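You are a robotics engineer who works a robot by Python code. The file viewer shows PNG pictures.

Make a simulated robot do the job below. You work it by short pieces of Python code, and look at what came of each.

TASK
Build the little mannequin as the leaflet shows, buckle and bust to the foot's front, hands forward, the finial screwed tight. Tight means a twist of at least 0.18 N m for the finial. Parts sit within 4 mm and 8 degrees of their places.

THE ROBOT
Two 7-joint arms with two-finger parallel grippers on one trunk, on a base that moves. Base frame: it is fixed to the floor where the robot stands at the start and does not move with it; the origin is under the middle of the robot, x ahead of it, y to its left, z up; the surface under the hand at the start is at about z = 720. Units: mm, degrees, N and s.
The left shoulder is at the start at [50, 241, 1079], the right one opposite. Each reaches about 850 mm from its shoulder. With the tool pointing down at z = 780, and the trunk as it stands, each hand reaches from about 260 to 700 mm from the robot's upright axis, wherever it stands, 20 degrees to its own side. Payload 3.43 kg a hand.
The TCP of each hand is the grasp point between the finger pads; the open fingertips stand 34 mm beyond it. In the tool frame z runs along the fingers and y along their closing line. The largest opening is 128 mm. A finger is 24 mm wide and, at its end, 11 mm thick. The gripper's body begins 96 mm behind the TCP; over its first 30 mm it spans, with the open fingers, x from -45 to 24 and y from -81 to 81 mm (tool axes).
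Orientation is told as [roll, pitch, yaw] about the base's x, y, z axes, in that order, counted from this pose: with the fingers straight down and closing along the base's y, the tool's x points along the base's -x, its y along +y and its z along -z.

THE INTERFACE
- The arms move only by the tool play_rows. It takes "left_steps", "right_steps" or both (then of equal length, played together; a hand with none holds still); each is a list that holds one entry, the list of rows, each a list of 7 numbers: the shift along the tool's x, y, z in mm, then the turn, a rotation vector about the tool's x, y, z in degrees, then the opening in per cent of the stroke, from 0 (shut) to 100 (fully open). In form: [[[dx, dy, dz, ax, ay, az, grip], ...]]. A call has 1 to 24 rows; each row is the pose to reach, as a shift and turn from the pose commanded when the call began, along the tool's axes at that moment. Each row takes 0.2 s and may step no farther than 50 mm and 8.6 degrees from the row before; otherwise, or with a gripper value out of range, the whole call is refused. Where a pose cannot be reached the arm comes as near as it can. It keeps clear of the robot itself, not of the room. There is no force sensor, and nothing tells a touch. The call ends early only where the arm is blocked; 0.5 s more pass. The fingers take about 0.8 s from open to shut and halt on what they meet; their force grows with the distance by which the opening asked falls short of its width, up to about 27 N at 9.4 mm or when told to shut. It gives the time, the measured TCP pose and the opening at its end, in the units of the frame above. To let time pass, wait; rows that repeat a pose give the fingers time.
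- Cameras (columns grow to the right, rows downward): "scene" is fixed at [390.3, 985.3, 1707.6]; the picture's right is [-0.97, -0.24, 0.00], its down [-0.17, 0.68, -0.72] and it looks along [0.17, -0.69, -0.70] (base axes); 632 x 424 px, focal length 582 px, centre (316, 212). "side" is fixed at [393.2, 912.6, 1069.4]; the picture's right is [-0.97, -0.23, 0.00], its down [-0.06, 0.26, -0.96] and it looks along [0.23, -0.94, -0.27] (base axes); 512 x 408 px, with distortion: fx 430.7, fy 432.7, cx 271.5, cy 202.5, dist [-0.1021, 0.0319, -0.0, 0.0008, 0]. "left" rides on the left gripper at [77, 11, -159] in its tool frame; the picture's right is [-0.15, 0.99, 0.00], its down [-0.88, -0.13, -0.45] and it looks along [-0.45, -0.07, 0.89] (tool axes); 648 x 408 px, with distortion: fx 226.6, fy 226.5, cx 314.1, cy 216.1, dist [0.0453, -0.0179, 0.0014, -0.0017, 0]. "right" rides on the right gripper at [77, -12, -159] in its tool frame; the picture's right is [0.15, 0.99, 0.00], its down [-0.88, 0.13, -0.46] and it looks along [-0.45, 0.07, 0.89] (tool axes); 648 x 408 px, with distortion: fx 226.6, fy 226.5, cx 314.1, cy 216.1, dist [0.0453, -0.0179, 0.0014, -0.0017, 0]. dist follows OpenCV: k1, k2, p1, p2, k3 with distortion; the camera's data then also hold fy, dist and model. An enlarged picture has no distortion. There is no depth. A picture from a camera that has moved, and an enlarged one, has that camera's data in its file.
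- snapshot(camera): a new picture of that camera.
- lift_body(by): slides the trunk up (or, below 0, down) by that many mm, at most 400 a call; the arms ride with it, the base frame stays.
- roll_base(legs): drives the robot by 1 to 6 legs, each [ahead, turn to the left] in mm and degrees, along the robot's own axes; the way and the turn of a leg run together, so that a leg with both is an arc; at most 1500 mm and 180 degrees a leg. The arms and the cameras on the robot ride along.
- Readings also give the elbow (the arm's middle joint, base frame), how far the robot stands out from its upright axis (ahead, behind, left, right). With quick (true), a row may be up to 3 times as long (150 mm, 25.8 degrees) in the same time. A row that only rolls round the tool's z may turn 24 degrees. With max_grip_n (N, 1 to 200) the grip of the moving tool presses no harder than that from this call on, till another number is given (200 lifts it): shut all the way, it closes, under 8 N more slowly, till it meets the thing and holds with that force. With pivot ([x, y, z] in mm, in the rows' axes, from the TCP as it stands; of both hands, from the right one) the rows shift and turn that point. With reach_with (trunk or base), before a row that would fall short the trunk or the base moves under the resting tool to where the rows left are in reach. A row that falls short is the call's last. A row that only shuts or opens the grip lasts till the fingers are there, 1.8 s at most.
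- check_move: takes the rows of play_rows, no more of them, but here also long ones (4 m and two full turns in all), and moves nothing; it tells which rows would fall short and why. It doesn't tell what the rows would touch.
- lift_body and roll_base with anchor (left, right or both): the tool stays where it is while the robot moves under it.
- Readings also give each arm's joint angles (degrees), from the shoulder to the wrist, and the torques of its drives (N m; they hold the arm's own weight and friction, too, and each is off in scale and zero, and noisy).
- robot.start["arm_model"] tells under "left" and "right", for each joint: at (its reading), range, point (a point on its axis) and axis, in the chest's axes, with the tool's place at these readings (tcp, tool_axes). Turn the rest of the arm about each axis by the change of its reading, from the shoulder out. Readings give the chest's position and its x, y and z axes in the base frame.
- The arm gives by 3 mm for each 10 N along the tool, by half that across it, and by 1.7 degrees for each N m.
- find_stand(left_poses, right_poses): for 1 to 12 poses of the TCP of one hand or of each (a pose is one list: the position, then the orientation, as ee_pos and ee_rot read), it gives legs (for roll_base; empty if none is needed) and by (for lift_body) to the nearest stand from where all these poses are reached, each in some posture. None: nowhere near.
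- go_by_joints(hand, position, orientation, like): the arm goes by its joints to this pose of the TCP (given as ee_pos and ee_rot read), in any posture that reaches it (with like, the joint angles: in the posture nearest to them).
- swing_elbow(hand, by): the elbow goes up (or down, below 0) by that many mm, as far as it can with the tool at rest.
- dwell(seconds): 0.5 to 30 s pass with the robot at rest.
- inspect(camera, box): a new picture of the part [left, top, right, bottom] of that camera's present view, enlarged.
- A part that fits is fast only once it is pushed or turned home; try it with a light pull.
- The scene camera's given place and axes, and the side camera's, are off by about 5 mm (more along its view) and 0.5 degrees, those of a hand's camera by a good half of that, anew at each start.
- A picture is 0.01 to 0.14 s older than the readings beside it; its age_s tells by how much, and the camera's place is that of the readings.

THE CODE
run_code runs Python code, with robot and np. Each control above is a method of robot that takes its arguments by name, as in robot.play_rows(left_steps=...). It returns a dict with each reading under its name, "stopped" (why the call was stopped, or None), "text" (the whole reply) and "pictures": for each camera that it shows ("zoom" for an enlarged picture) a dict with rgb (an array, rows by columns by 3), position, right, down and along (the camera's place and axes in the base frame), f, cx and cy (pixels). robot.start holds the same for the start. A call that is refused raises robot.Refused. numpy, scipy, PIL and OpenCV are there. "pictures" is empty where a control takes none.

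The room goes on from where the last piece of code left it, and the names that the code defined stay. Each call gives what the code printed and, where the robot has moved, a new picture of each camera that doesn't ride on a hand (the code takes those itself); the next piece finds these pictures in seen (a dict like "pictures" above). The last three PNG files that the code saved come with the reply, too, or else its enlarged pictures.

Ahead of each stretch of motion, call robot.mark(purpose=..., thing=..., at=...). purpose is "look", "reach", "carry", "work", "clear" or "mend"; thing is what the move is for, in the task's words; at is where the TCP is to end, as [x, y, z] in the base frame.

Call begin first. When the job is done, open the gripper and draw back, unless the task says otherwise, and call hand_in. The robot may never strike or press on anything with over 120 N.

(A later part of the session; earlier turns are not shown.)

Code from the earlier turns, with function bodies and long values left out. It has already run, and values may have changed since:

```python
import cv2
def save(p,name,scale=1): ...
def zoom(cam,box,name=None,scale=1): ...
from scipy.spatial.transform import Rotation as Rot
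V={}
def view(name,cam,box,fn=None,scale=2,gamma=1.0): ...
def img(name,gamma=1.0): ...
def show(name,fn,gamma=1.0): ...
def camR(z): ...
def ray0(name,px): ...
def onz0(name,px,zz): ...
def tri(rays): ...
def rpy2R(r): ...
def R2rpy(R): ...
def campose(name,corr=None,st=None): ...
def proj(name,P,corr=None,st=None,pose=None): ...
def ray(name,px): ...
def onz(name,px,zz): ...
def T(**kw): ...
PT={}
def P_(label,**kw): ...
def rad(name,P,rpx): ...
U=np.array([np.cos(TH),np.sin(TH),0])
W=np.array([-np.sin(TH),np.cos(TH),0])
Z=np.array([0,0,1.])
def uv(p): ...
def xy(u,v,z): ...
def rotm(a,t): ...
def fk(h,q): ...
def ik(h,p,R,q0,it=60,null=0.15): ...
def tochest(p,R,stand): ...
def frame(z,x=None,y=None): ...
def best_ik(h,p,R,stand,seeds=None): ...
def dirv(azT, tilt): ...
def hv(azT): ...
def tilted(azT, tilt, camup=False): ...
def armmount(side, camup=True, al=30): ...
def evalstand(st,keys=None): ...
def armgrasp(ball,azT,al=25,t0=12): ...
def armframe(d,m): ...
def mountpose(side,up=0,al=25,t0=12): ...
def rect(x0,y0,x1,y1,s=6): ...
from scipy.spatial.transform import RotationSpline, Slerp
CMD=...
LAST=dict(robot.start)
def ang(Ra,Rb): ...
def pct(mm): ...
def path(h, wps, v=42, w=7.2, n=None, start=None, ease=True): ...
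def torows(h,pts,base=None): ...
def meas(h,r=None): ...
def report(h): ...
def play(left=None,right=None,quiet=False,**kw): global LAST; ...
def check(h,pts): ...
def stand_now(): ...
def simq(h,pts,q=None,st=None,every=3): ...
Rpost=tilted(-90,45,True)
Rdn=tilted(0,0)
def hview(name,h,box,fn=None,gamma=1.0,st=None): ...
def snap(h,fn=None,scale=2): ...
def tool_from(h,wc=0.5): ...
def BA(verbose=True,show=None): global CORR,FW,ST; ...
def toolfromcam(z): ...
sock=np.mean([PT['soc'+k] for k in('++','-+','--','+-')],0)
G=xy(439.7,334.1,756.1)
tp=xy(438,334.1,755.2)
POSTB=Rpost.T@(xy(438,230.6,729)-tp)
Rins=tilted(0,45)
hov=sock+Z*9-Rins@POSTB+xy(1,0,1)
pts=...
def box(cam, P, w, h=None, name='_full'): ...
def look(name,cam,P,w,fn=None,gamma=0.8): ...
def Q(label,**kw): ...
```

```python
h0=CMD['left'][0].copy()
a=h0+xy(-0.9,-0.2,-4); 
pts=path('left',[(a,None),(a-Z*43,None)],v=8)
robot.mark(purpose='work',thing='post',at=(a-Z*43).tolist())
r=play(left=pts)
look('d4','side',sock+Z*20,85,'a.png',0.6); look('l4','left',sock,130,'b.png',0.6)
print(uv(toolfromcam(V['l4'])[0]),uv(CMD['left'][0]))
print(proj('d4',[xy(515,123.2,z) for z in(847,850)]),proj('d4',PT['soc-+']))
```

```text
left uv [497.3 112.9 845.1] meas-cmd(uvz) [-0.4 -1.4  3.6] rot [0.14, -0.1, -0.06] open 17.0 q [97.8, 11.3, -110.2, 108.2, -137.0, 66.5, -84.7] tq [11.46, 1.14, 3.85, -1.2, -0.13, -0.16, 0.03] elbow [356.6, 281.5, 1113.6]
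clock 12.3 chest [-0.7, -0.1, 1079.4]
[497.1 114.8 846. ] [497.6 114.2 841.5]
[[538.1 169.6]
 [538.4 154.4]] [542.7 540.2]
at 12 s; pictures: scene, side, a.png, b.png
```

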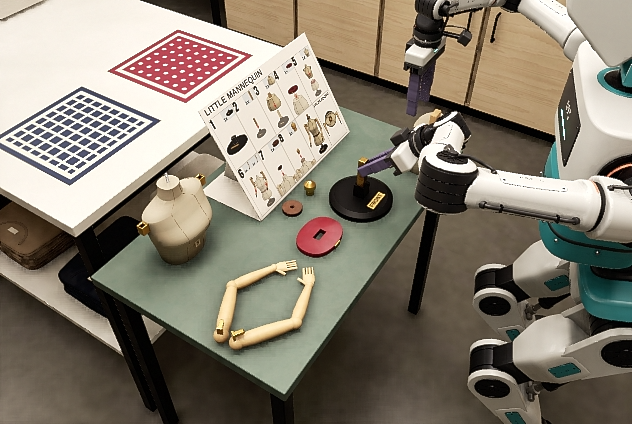

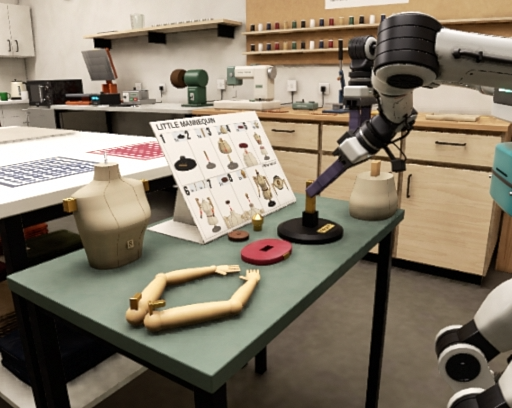

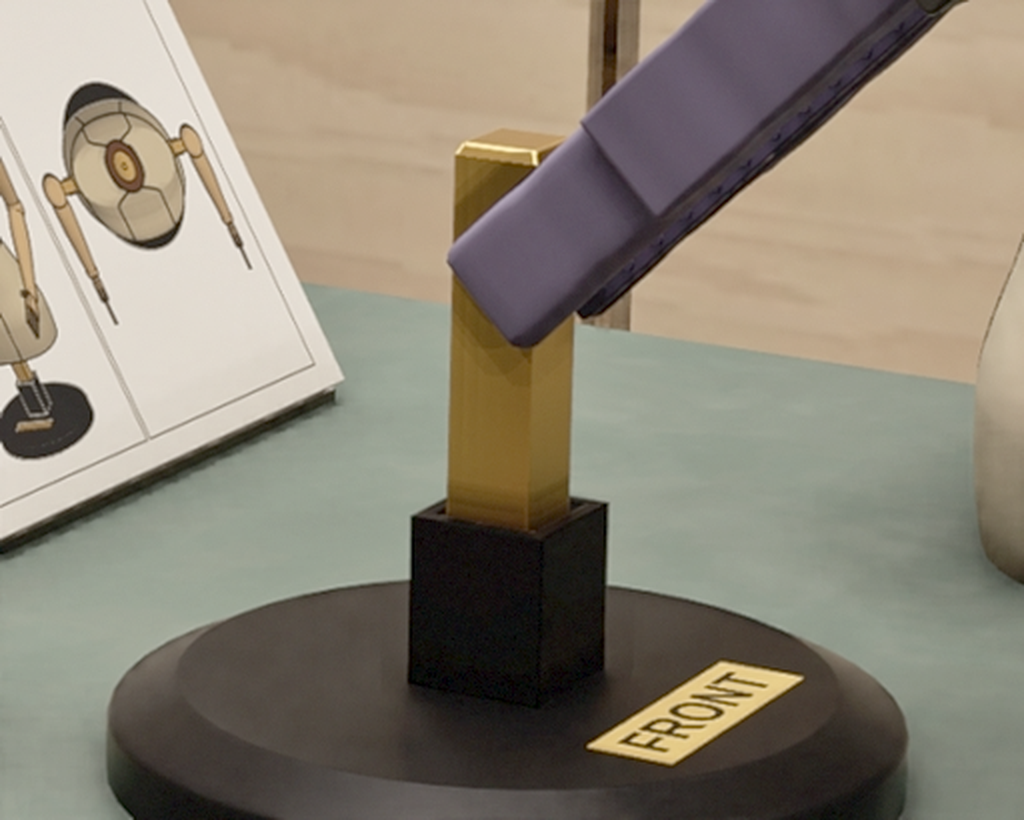

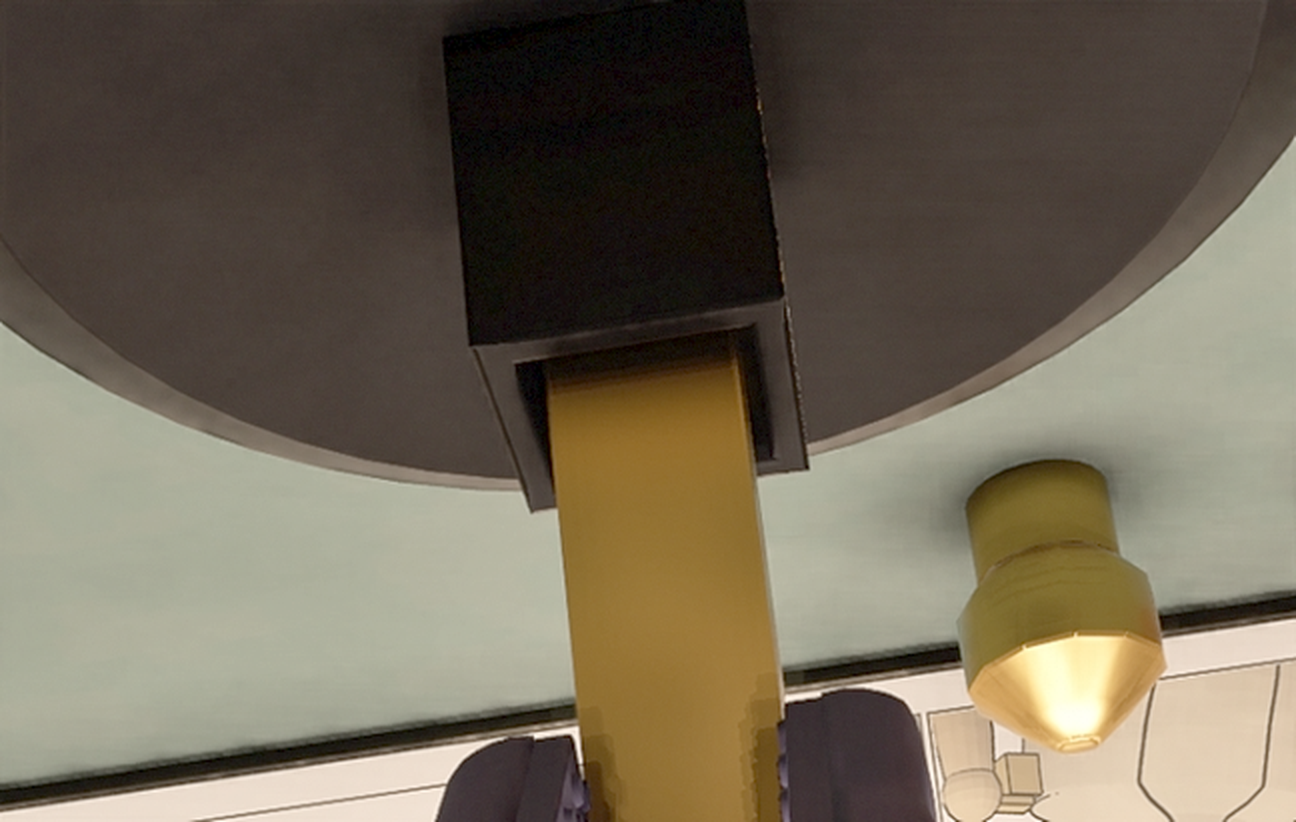

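```python
b=CMD['left'][0].copy(); b[2]=849.3
robot.mark(purpose='work',thing='post',at=b.tolist())
r=play(left=path('left',[(b,None)],n=2))
view('d5','side',box('side',sock+Z*20,85),'a.png',gamma=0.6)
def shift(n1,n2,rect):
    x0,y0,x1,y1=[int(v/2) for v in rect]
    a=cv2.cvtColor(V[n1]['rgb'],cv2.COLOR_RGB2GRAY).astype(np.float32); b=cv2.cvtColor(V[n2]['rgb'],cv2.COLOR_RGB2GRAY).astype(np.float32)
    m=cv2.matchTemplate(b,a[y0:y1,x0:x1],cv2.TM_CCOEFF_NORMED); _,mx,_,(x,y)=cv2.minMaxLoc(m)
    def sub(l,c,r_): return 0.5*(l-r_)/(l-2*c+r_)
    try: dx=sub(*m[y,x-1:x+2]); dy=sub(*m[y-1:y+2,x])
    except Exception: dx=dy=0
    return np.round([2*(x+dx-x0),2*(y+dy-y0),mx],2).tolist()
print('post',shift('d4','d5',(440,120,560,180)),'label',shift('d4','d5',(580,650,810,770)),'(5.07 px per mm)')
print(uv(toolfromcam(dict(snap('left'),cam='left'))[0]))
```

```text
left uv [496.5 113.3 848.3] meas-cmd(uvz) [-1.2 -0.9 -1. ] rot [0.14, 0.2, 0.04] open 17.0 q [98.3, 11.3, -109.8, 108.3, -136.0, 66.7, -85.2] tq [14.48, 1.43, 7.0, -1.74, -0.8, -0.02, -0.03] elbow [356.0, 282.8, 1115.3]
clock 13.1 chest [-0.2, -0.2, 1078.8]
post [2.88, -13.52, 0.97] label [-0.01, 0.0, 1.0] (5.07 px per mm)
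[498.9 113.4 848.5]
at 13 s; pictures: scene, side, a.png
```

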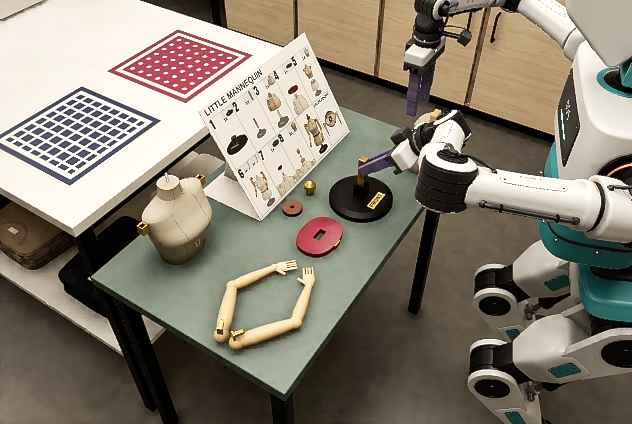

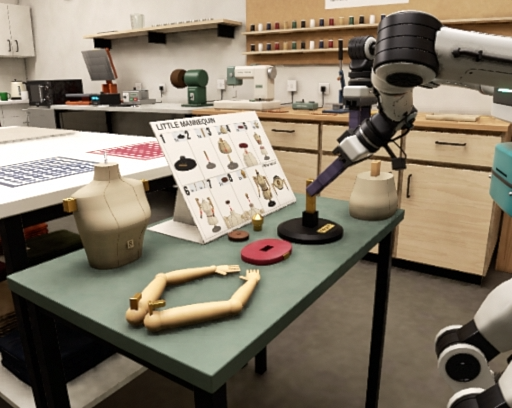

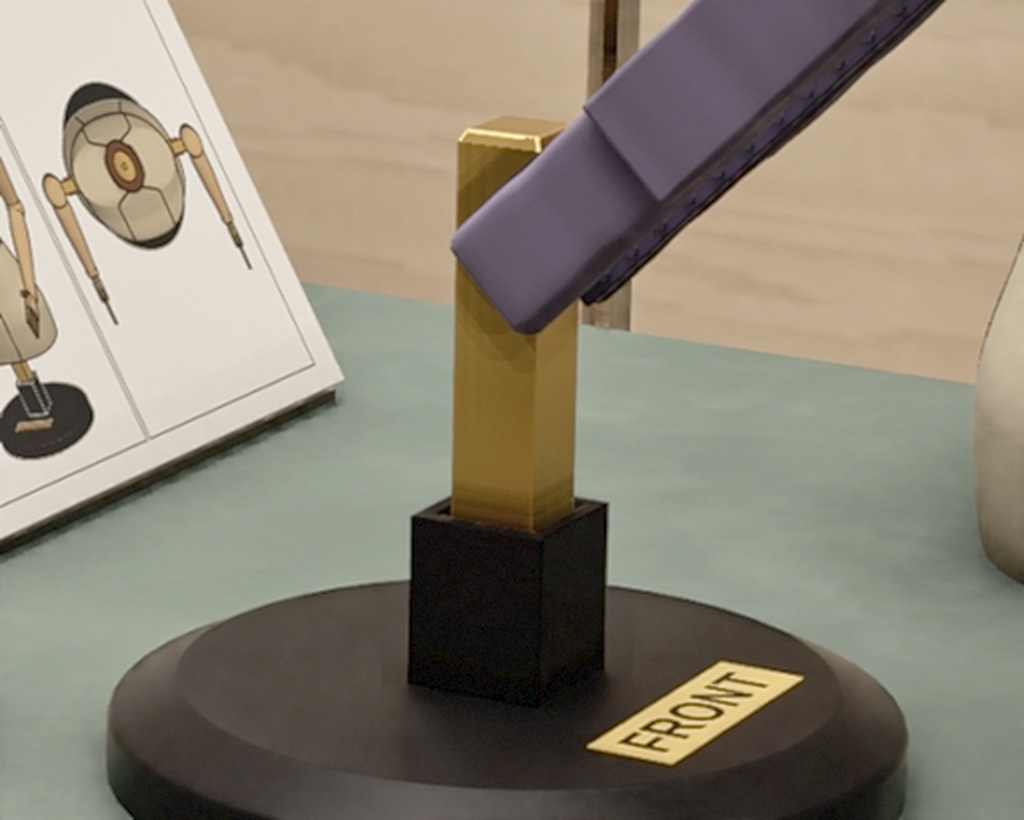

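```python
b=CMD['left'][0].copy(); b[2]=837.5
robot.mark(purpose='work',thing='post',at=b.tolist())
r=play(left=path('left',[(b,None)],n=4))
view('d6','side',box('side',sock+Z*20,85),'a.png',gamma=0.6)
print('post',shift('d4','d6',(440,120,560,180)),'finger',shift('d4','d6',(570,100,680,230)),'label',shift('d4','d6',(580,650,810,770)))
print(uv(toolfromcam(dict(snap('left'),cam='left'))[0]))
```

```text
left uv [498.8 114.2 844.2] meas-cmd(uvz) [ 1.1 -0.   6.7] rot [0.07, -0.5, -0.13] open 17.0 q [97.6, 11.2, -110.3, 108.1, -137.5, 66.6, -84.5] tq [8.1, 0.54, 1.81, -1.58, 0.59, -0.28, 0.1] elbow [354.7, 283.1, 1112.7]
clock 14.1 chest [-1.3, 1.1, 1078.6]
post [-0.33, -0.34, 0.98] finger [0.09, 0.96, 1.0] label [-0.02, 0.01, 1.0]
[497.9 113.9 845.9]
at 14 s; pictures: scene, side, a.png
```

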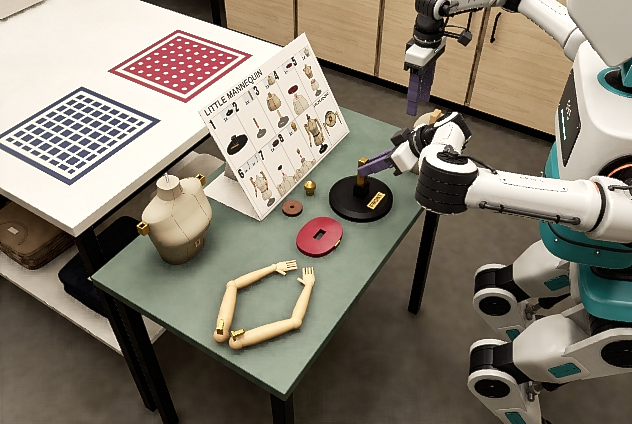

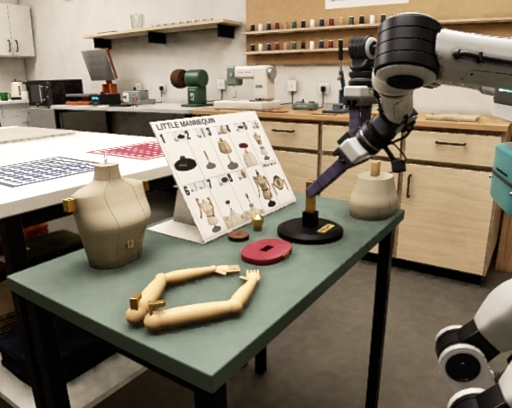

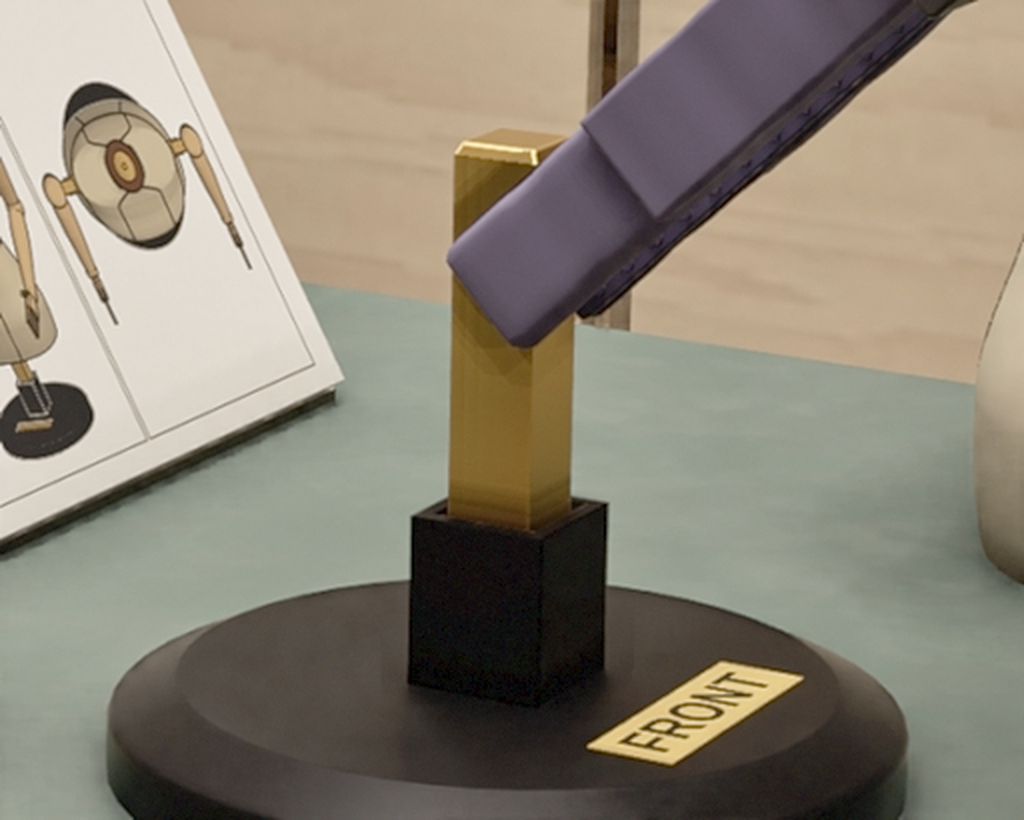

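```python
def wrench(h,dtq):
    q=np.array(LAST[h+'_joint angles']); pp,RR,pts_,axs=fk(h,q)
    J=np.cross(axs,pp-pts_)/1000
    return np.linalg.lstsq(J,np.array(dtq),rcond=None)[0]
print(wrench('left',np.array(LAST['left_joint torques'])-np.array([14.1,1.0,7.0,-1.9,-0.83,-0.03,-0.04])))
hview('r2a','right',[225,110,375,225],'a.png',gamma=0.9)
print(shift('r1a','r2a',(370,110,680,340)))
zt=862.7
c=[onz('r2a',p,zt) for p in [(651,195),(636,325),(391,157),(387,288)]]
c1=[onz('r1a',p,zt) for p in [(651,195),(636,325),(391,157),(387,288)]]
print([uv(p) for p in c1],uv(np.mean(c1,0)),uv(np.mean(c,0)))
print(uv(toolfromcam(V['r2a'])[0])); report('right')
```

```text
[  2.4  -1.3 -14.4]
[-0.13, 4.23, 0.99]
[array([ 444.7, -115.4,  862.7]), array([ 460.7, -115.4,  862.7]), array([ 444.9, -147.4,  862.7]), array([ 460.7, -147.1,  862.7])] [ 452.8 -131.3  862.7] [ 450.6 -132.   862.7]
[489.8 -99.7 918.6]
right uv [ 490.8 -100.1  918.8] meas-cmd(uvz) [-1.1 -0.4 -0.2] rot [0.1, 0.2, -0.1] open 61.5 q [96.6, 54.5, -84.2, 107.8, -82.6, 99.4, -106.9] tq [8.33, -0.31, 8.26, -0.93, -0.07, -0.08, -0.09] elbow [241.8, -480.8, 1102.0]
at 14 s; pictures: a.png
```

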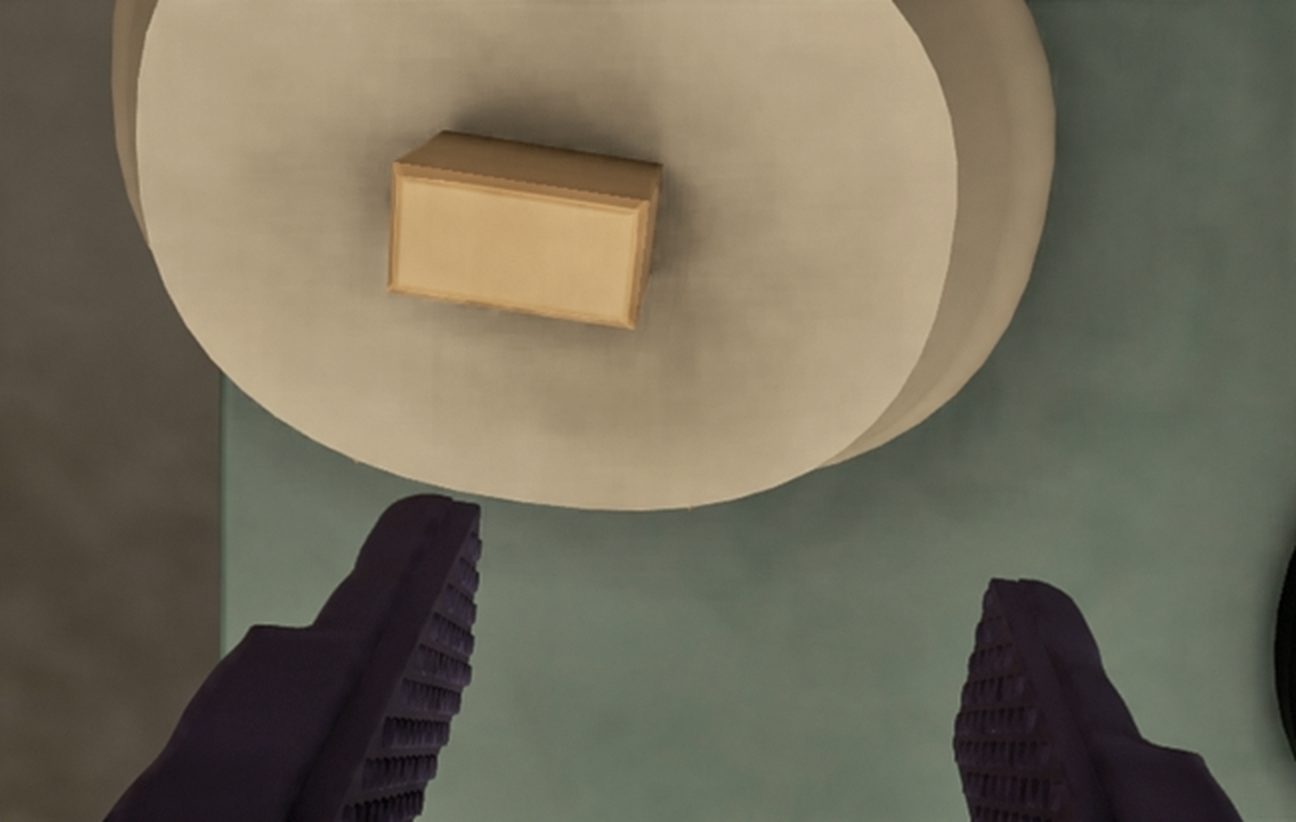

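```python
b=CMD['left'][0].copy(); b[2]=845.5
Rbelt=tilted(90,0)
park=np.array([385.,235,975])
robot.mark(purpose='clear',thing='post',at=park.tolist())
pl=[(b,Rins,0.),(b,Rins,pct(50))]
pl+=path('left',[(b-Rins[:,2]*45+W*5,Rins,pct(60)),(park,tilted(35,5),pct(118))],start=(b,Rins,pct(50)))
print(len(pl)); simq('left',pl,every=4)
play(left=pl)
Gh=xy(452.4,-131.7,864.3)
robot.mark(purpose='reach',thing='hips',at=Gh.tolist())
pr=path('right',[(Gh+xy(3,2.5,44),None),(Gh,None)],v=24); pr+=[(Gh,Rdn,0.)]
play(right=pr)
hview('r3','right',[225,130,385,245],'a.png',gamma=0.8)
look('d7','side',xy(452.6,-131.5,820),75,'b.png',0.7)
```

```text
13
0 [  98.   11. -110.  108. -137.   67.  -85.] err 0.0 margin 27
4 [ 103.   18. -101.  120. -122.   77.  -85.] err 0.0 margin 24
8 [112.  38. -91. 124. -86.  88. -89.] err 0.0 margin 20
12 [ 118.   56.  -97.  119.  -73.   96. -101.] err 0.0 margin 19
left uv [286.8 348.2 976.6] meas-cmd(uvz) [-1.3  1.1  1.6] rot [-0.17, 0.25, -0.2] open 120.9 q [115.4, 56.5, -92.7, 119.5, -73.2, 98.3, -100.4] tq [10.17, -1.54, 5.63, -3.01, -0.03, 0.0, -0.03] elbow [218.4, 487.6, 1155.5]
clock 17.9 chest [0.1, 0.5, 1077.2]
right uv [ 452.3 -131.6  864.3] meas-cmd(uvz) [-0.1  0.1  0. ] rot [0.1, 0.3, -0.1] open 31.7 q [90.3, 63.7, -85.7, 120.2, -87.3, 93.9, -104.4] tq [7.57, 0.19, 8.13, -0.55, -0.12, -0.16, -0.09] elbow [204.8, -508.8, 1078.9]
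clock 20.6 chest [0.1, 0.5, 1077.2]
at 21 s; pictures: scene, side, a.png, b.png
```

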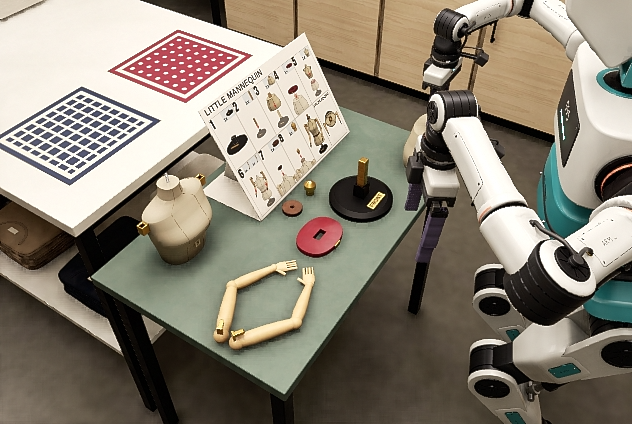

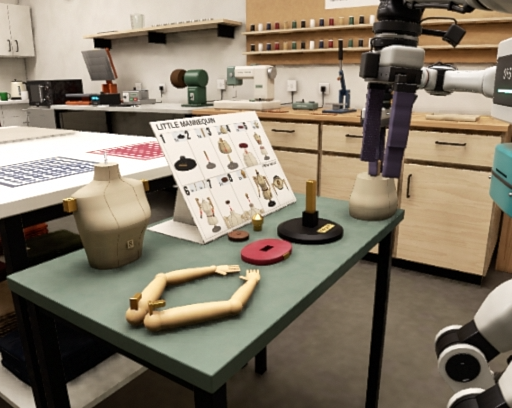

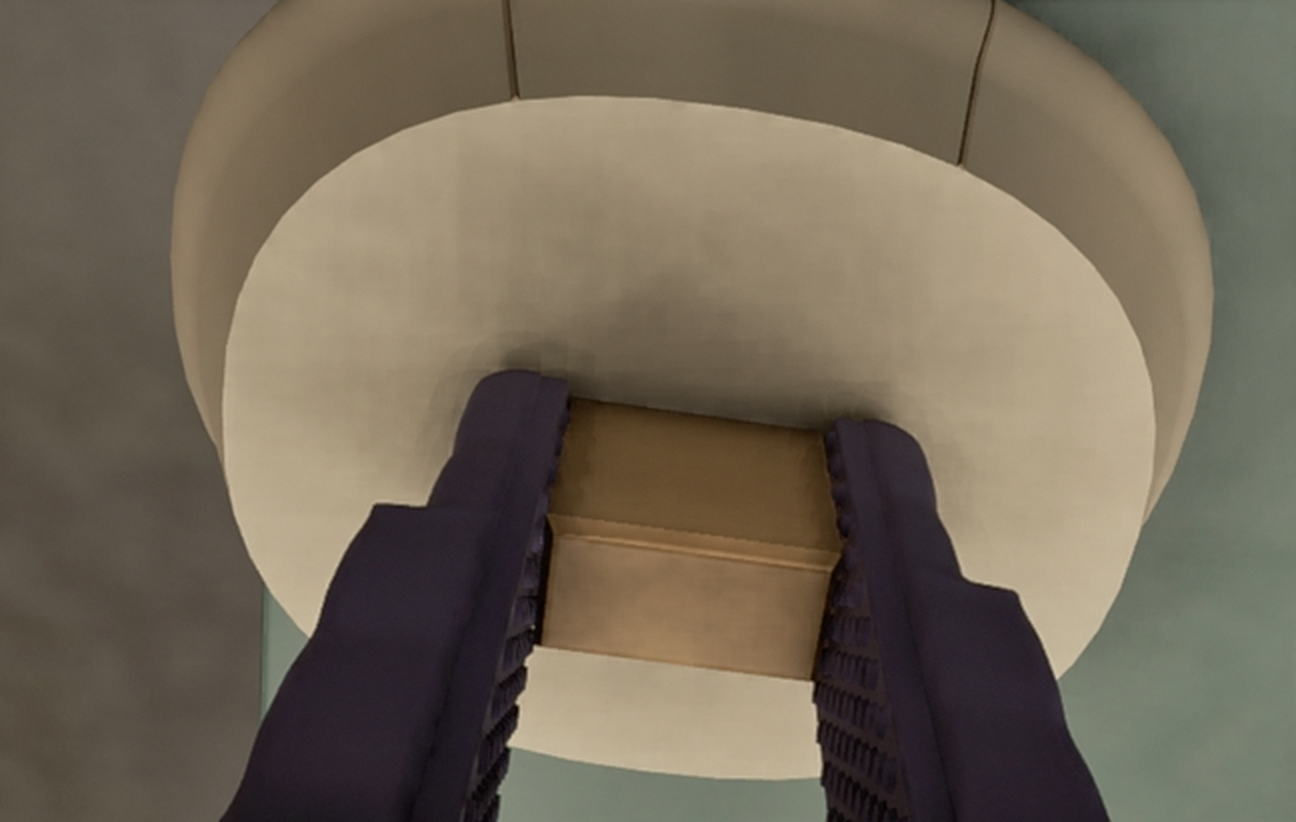

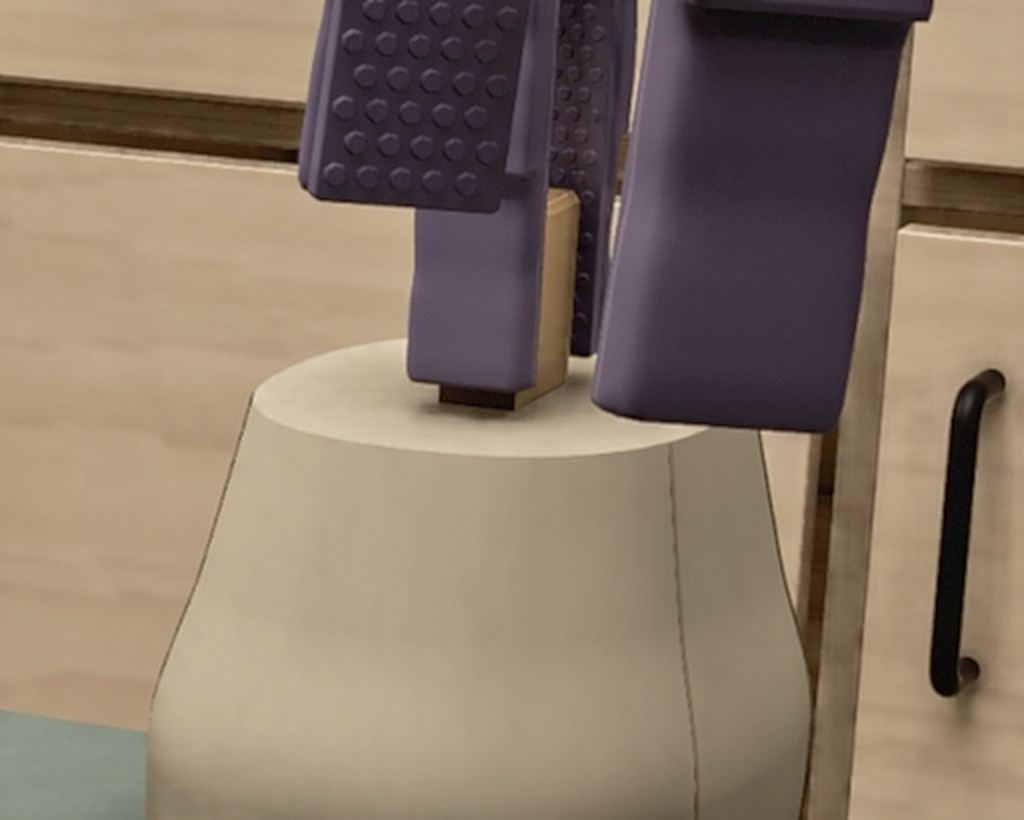

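```python
look('d8','side',sock+Z*20,85); look('s8','scene',sock+Z*45,105)
print('post shift',shift('d4','d8',(440,120,530,180)),'label',shift('d4','d8',(580,650,810,770)))
AX=xy(523.9,114.3,0)
hov=AX+Z*1003.5+xy(-0.3,-0.2,0)
pr=path('right',[(Gh+xy(3,8,50),None),(xy(478,-45,990),None),(xy(510,60,1010),None),(hov,None)],v=38)
for p,R,g in pr: print(uv(p),end=' ')
robot.mark(purpose='carry',thing='hips',at=(hov-Z*40).tolist())
play(right=pr)
look('d9','side',AX+Z*905,130,'a.png',0.7); look('s9','scene',AX+Z*900,170,'b.png',0.7)
hview('r4','right',[225,130,385,245],'c.png',gamma=0.8)
print('in hand',shift('r3','r4',(560,400,830,680)),shift('r3','r4',(420,30,620,150)))
```

```text
post shift [1.76, 0.21, 0.99] label [-0.01, 0.01, 1.0]
[ 452.8 -130.7  880.4] [ 455.  -124.8  910.2] [ 459.9 -108.8  941.7] [466.9 -84.2 966.7] [475.1 -55.  985.8] [484.9 -22.4 997.2] [ 495.4   11.  1005. ] [ 505.8   45.1 1009.5] [ 515.2   79.7 1009.1] [ 521.2  103.8 1005.6] [ 523.6  114.1 1003.5] right uv [ 522.9  114.8 1003.8] meas-cmd(uvz) [-0.7  0.7  0.3] rot [0.1, 0.2, -0.1] open 31.7 q [108.0, 11.8, -89.1, 63.5, -75.9, 101.9, -107.8] tq [12.32, 1.28, 8.53, -1.31, -0.05, -0.13, -0.09] elbow [339.3, -283.9, 1173.4]
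clock 23.2 chest [1.7, 0.1, 1077.4]
in hand [0.1, -0.04, 0.99] [0.08, 0.08, 0.99]
at 23 s; pictures: scene, side, a.png, b.png, c.png
```

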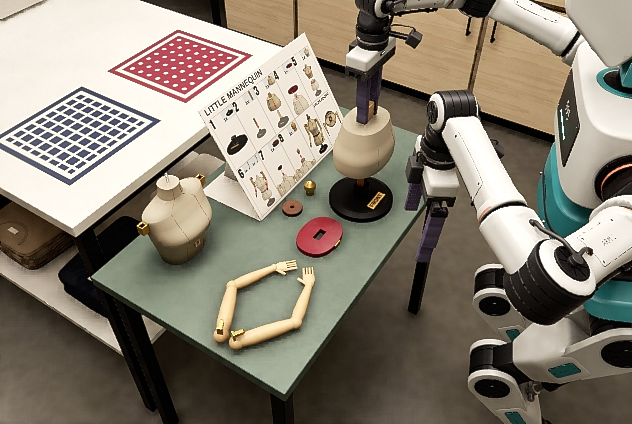

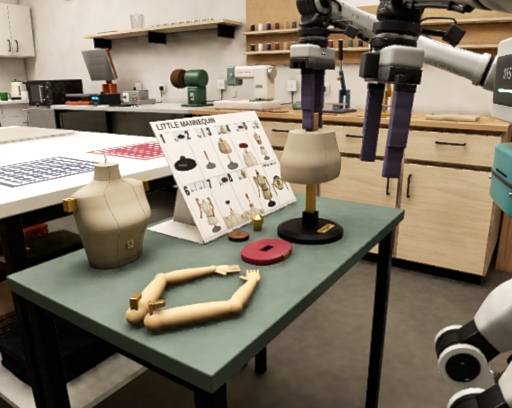

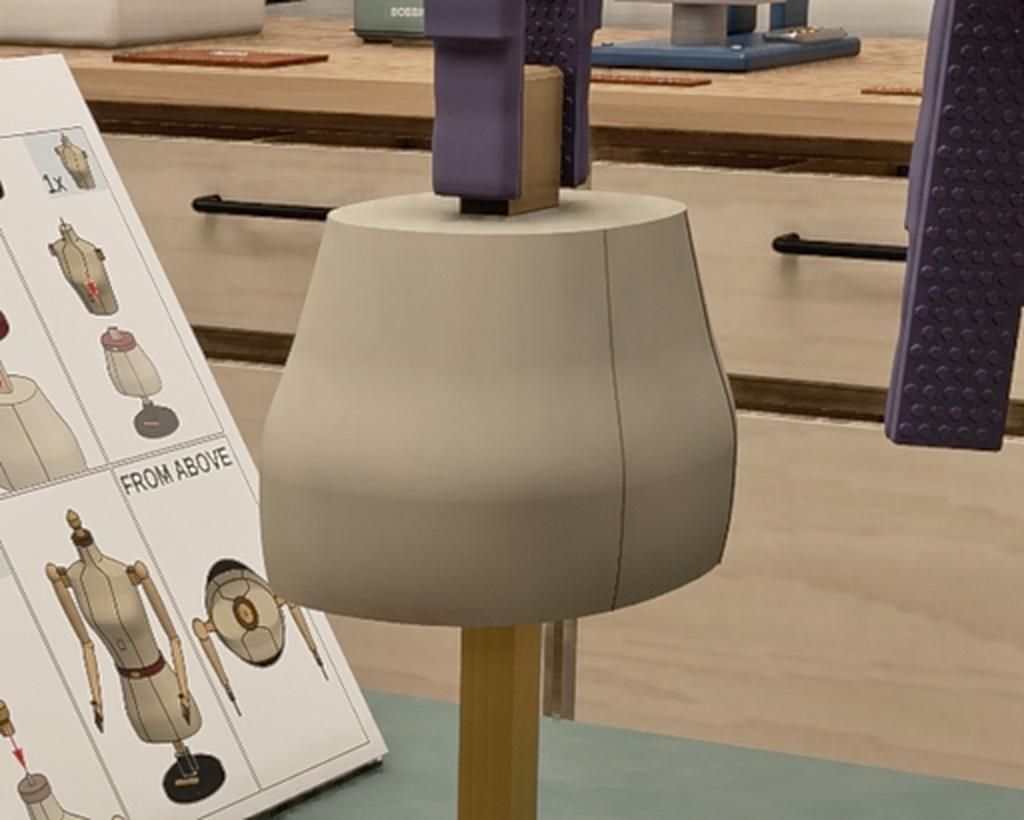

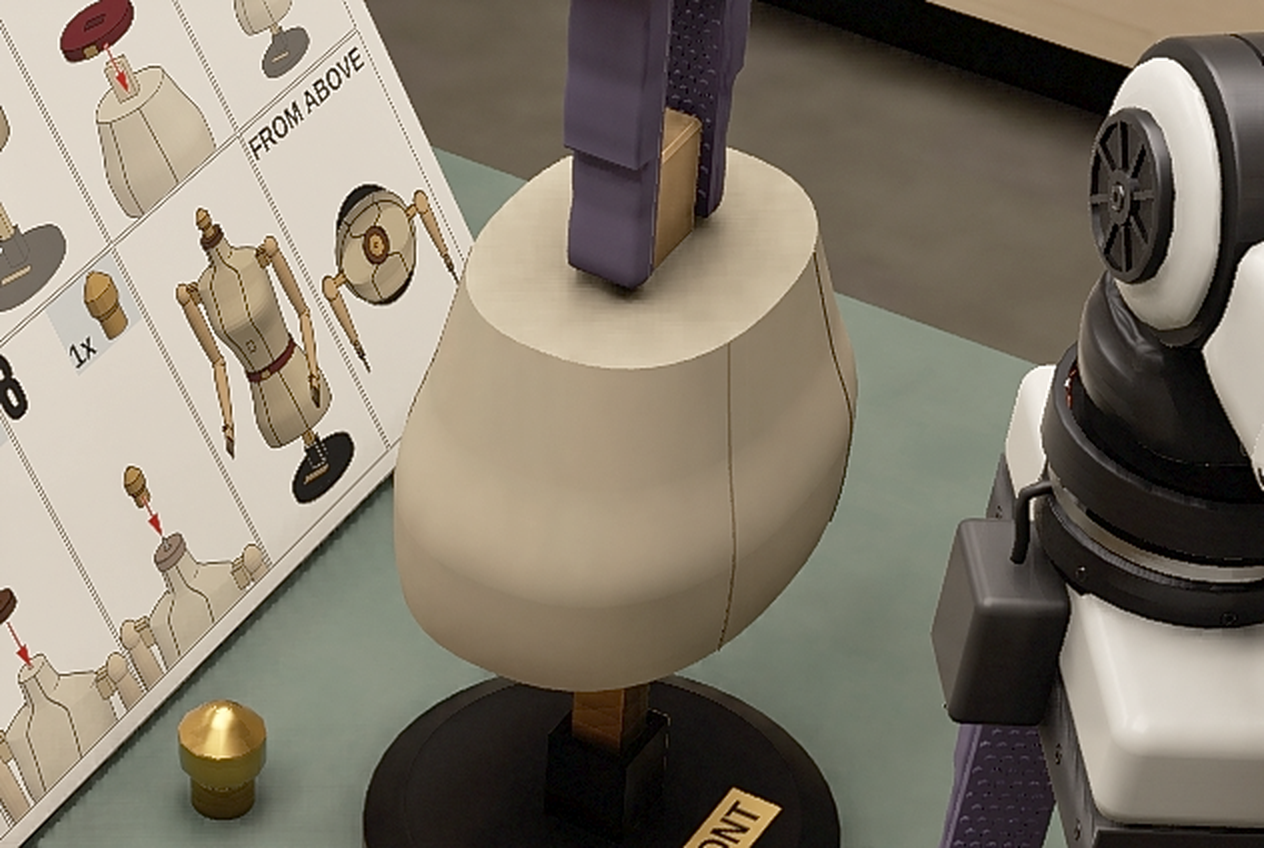

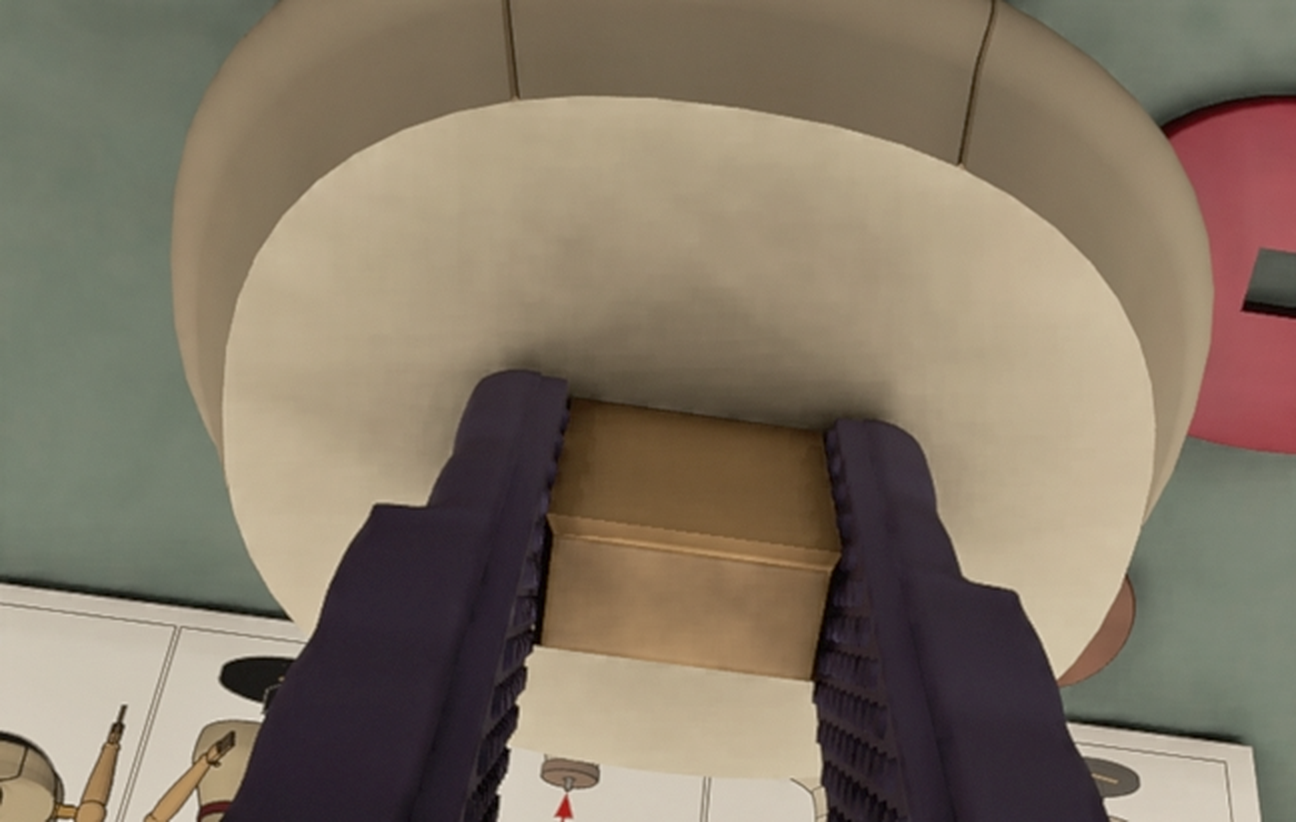

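```python
a=Q('ten b--',d9=(560,207),s9=(694,229),r4=(570,397)); b=Q('ten b-+',d9=(509,215),r4=(826,432))
c=(a+b)/2+8*U; off=uv(AX-c); print('offset',off)
if np.abs(off[:2]).max()<2:
    a=CMD['right'][0]+xy(off[0]*0.7,off[1]*0.7,-5)
    pr=path('right',[(a,None),(a-Z*38,None)],v=8)
    robot.mark(purpose='work',thing='hips',at=(a-Z*38).tolist())
    play(right=pr)
    look('d10','side',AX+Z*850,150,'a.png',0.7)
    hview('r5','right',[225,130,385,245],gamma=0.8); print(uv(toolfromcam(V['r5'])[0]),uv(CMD['right'][0]),shift('r3','r5',(420,30,620,150)))
```

```text
ten b-- [516.3  96.9 963.8] err [0.3 0.3 0.2]
ten b-+ [516.  129.7 964.8] err [0.3 0.3]
offset [  -0.3    1.  -964.3]
right uv [522.5 113.5 958.8] meas-cmd(uvz) [-0.9 -1.3 -1.7] rot [0.1, 0.2, -0.1] open 31.7 q [104.1, 13.6, -90.5, 68.2, -78.1, 97.6, -105.7] tq [12.59, 0.52, 8.68, -1.58, -0.06, -0.06, -0.12] elbow [344.7, -293.5, 1151.5]
clock 25.1 chest [1.7, 0.1, 1077.4]
[522.4 114.9 959.8] [523.4 114.8 960.5] [0.17, -0.02, 1.0]
at 25 s; pictures: scene, side, a.png
```

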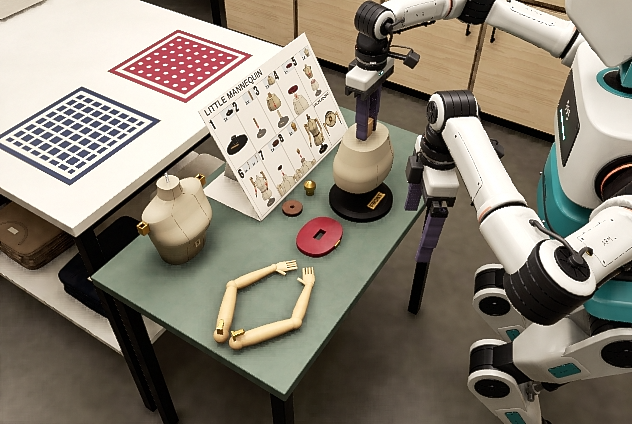

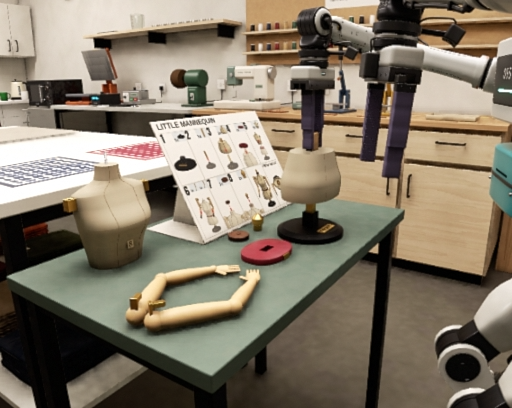

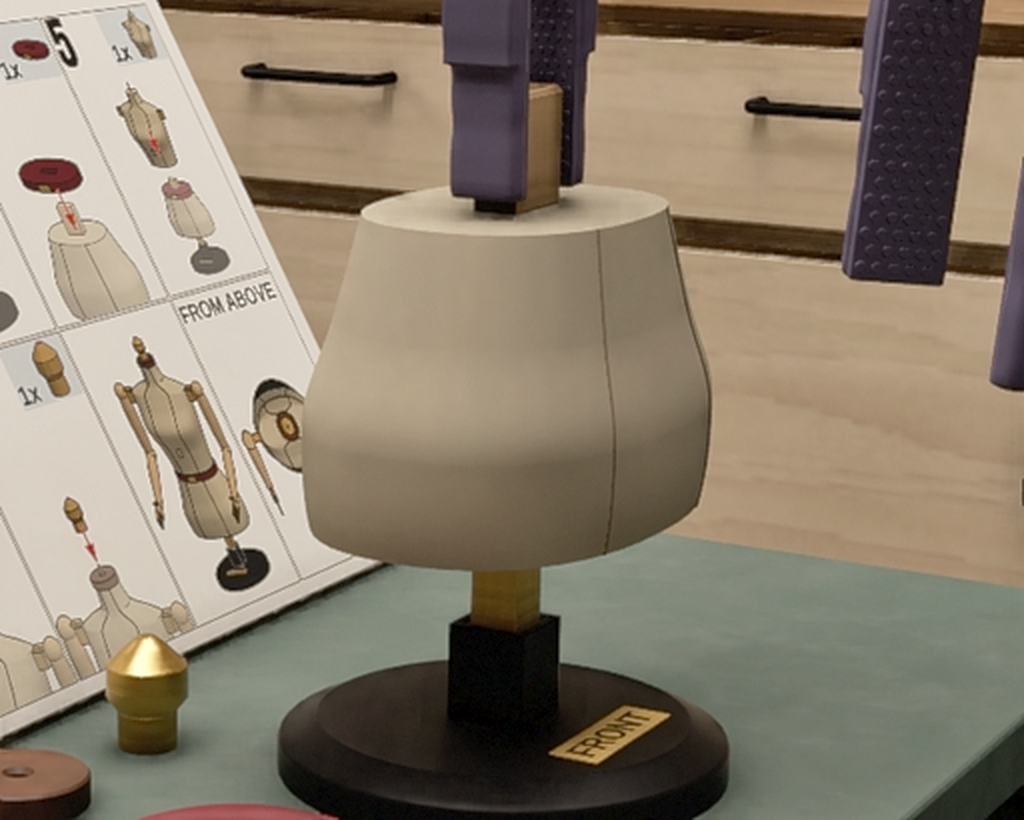

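```python
a=CMD['right'][0]-Z*6
robot.mark(purpose='work',thing='hips',at=a.tolist())
play(right=path('right',[(a,None)],n=3))
view('d11','side',box('side',AX+Z*850,150),'a.png',gamma=0.7)
print(shift('d10','d11',(560,200,700,260)),shift('d10','d11',(540,700,680,770)),'2.9 px/mm')
print(uv(toolfromcam(dict(snap('right'),cam='right'))[0]),uv(CMD['right'][0]))
```

```text
right uv [522.8 116.  958.8] meas-cmd(uvz) [-0.6  1.2  4.3] rot [0.0, 0.2, -0.2] open 31.7 q [103.9, 13.2, -90.5, 67.6, -78.3, 97.7, -105.9] tq [9.67, -0.51, 5.11, -0.82, -0.13, -0.36, -0.06] elbow [346.7, -290.5, 1153.2]
clock 26.0 chest [-1.1, -0.1, 1077.6]
[-1.86, 1.09, 0.96] [-0.0, 0.0, 1.0] 2.9 px/mm
[523.2 114.8 958.6] [523.4 114.8 954.5]
at 26 s; pictures: scene, side, a.png
```

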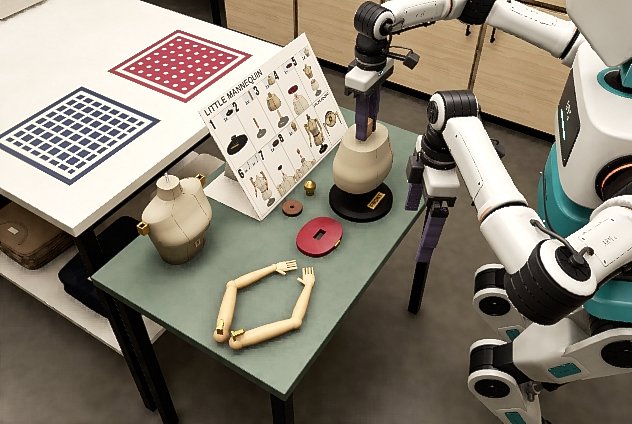

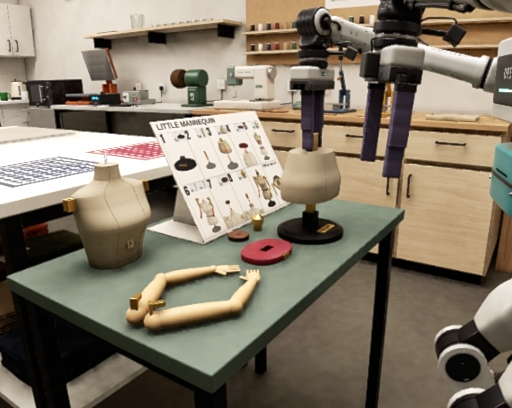

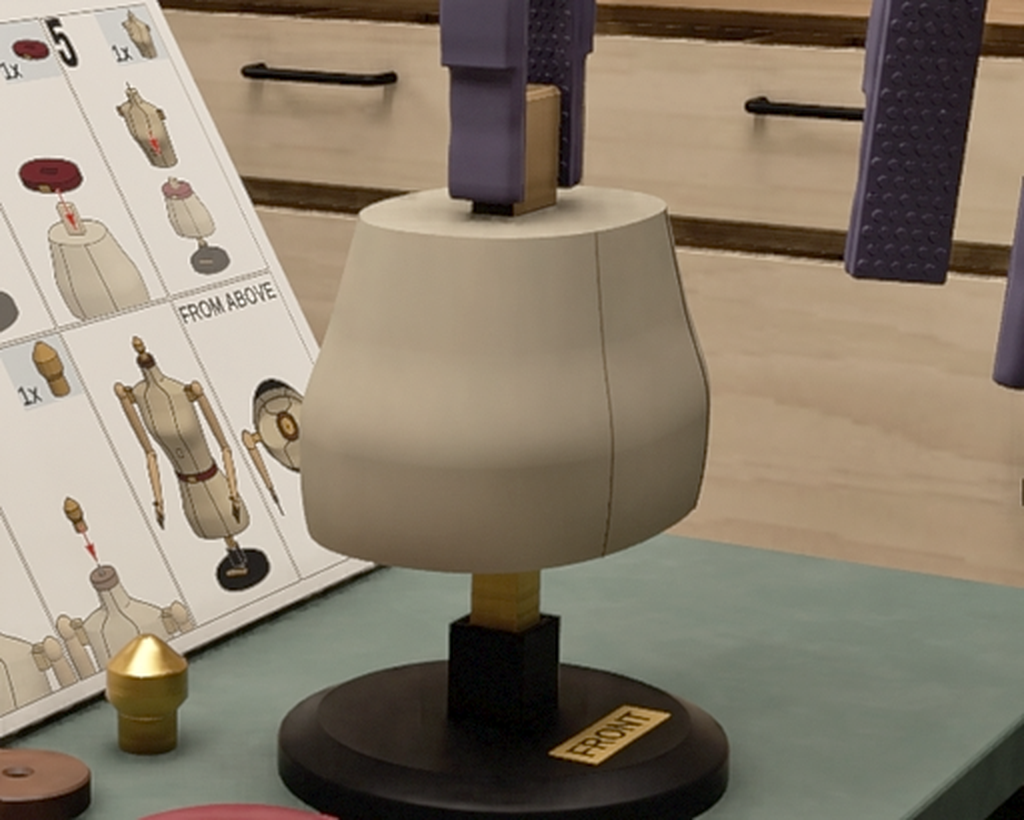

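```python
b=CMD['right'][0].copy(); b[2]=959
wait_r=np.array([395.,-205,1040])
pr=[(b,Rdn,0.),(b,Rdn,pct(56))]+path('right',[(b+Z*45+xy(-4,-6,0),None,pct(58)),(wait_r,tilted(-35,0),pct(58))],start=(b,Rdn,pct(56)))
Rb=tilted(-90,20,True)
Gb=xy(538.2,291.0,758.6)
pl=path('left',[(Gb+Z*42+W*5,Rb,pct(120))])
print(len(pr),len(pl)); simq('left',pl,every=4)
robot.mark(purpose='clear',thing='hips',at=wait_r.tolist())
play(right=pr)
robot.mark(purpose='reach',thing='belt',at=Gb.tolist())
play(left=pl)
look('l5','left',xy(539,281,734),230,'a.png',0.8)
look('d12','side',AX+Z*925,70,'b.png',0.8); look('s12','scene',AX+Z*935,75,'c.png',0.9)
```

```text
11 10
0 [114.  54. -94. 117. -74.  96. -98.] err 0.0 margin 19
4 [ 98.  38. -95.  88. -76.  87. -86.] err 0.0 margin 28
8 [ 86.  16. -93.  45. -71.  82. -84.] err 0.0 margin 33
9 [ 85.  14. -93.  40. -70.  82. -85.] err 0.0 margin 33
right uv [ 439.9  -66.  1040.2] meas-cmd(uvz) [-0.2  0.   0.2] rot [0.16, -0.12, -0.2] open 57.9 q [117.9, 46.8, -87.6, 106.0, -64.6, 105.9, -62.8] tq [7.89, -2.73, 7.14, -2.14, -0.05, -0.01, -0.12] elbow [252.0, -455.2, 1182.4]
clock 29.1 chest [0.1, -0.1, 1078.7]
left uv [537.  294.  799.5] meas-cmd(uvz) [-1.2 -2.  -1.1] rot [0.1, 0.09, -0.03] open 119.9 q [85.9, 14.1, -95.4, 40.8, -67.6, 80.7, -85.1] tq [18.41, 0.67, 4.42, -0.83, 0.24, -0.11, 0.05] elbow [354.6, 297.8, 1059.1]
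clock 31.7 chest [-0.3, -0.5, 1081.5]
at 32 s; pictures: scene, side, a.png, b.png, c.png
```

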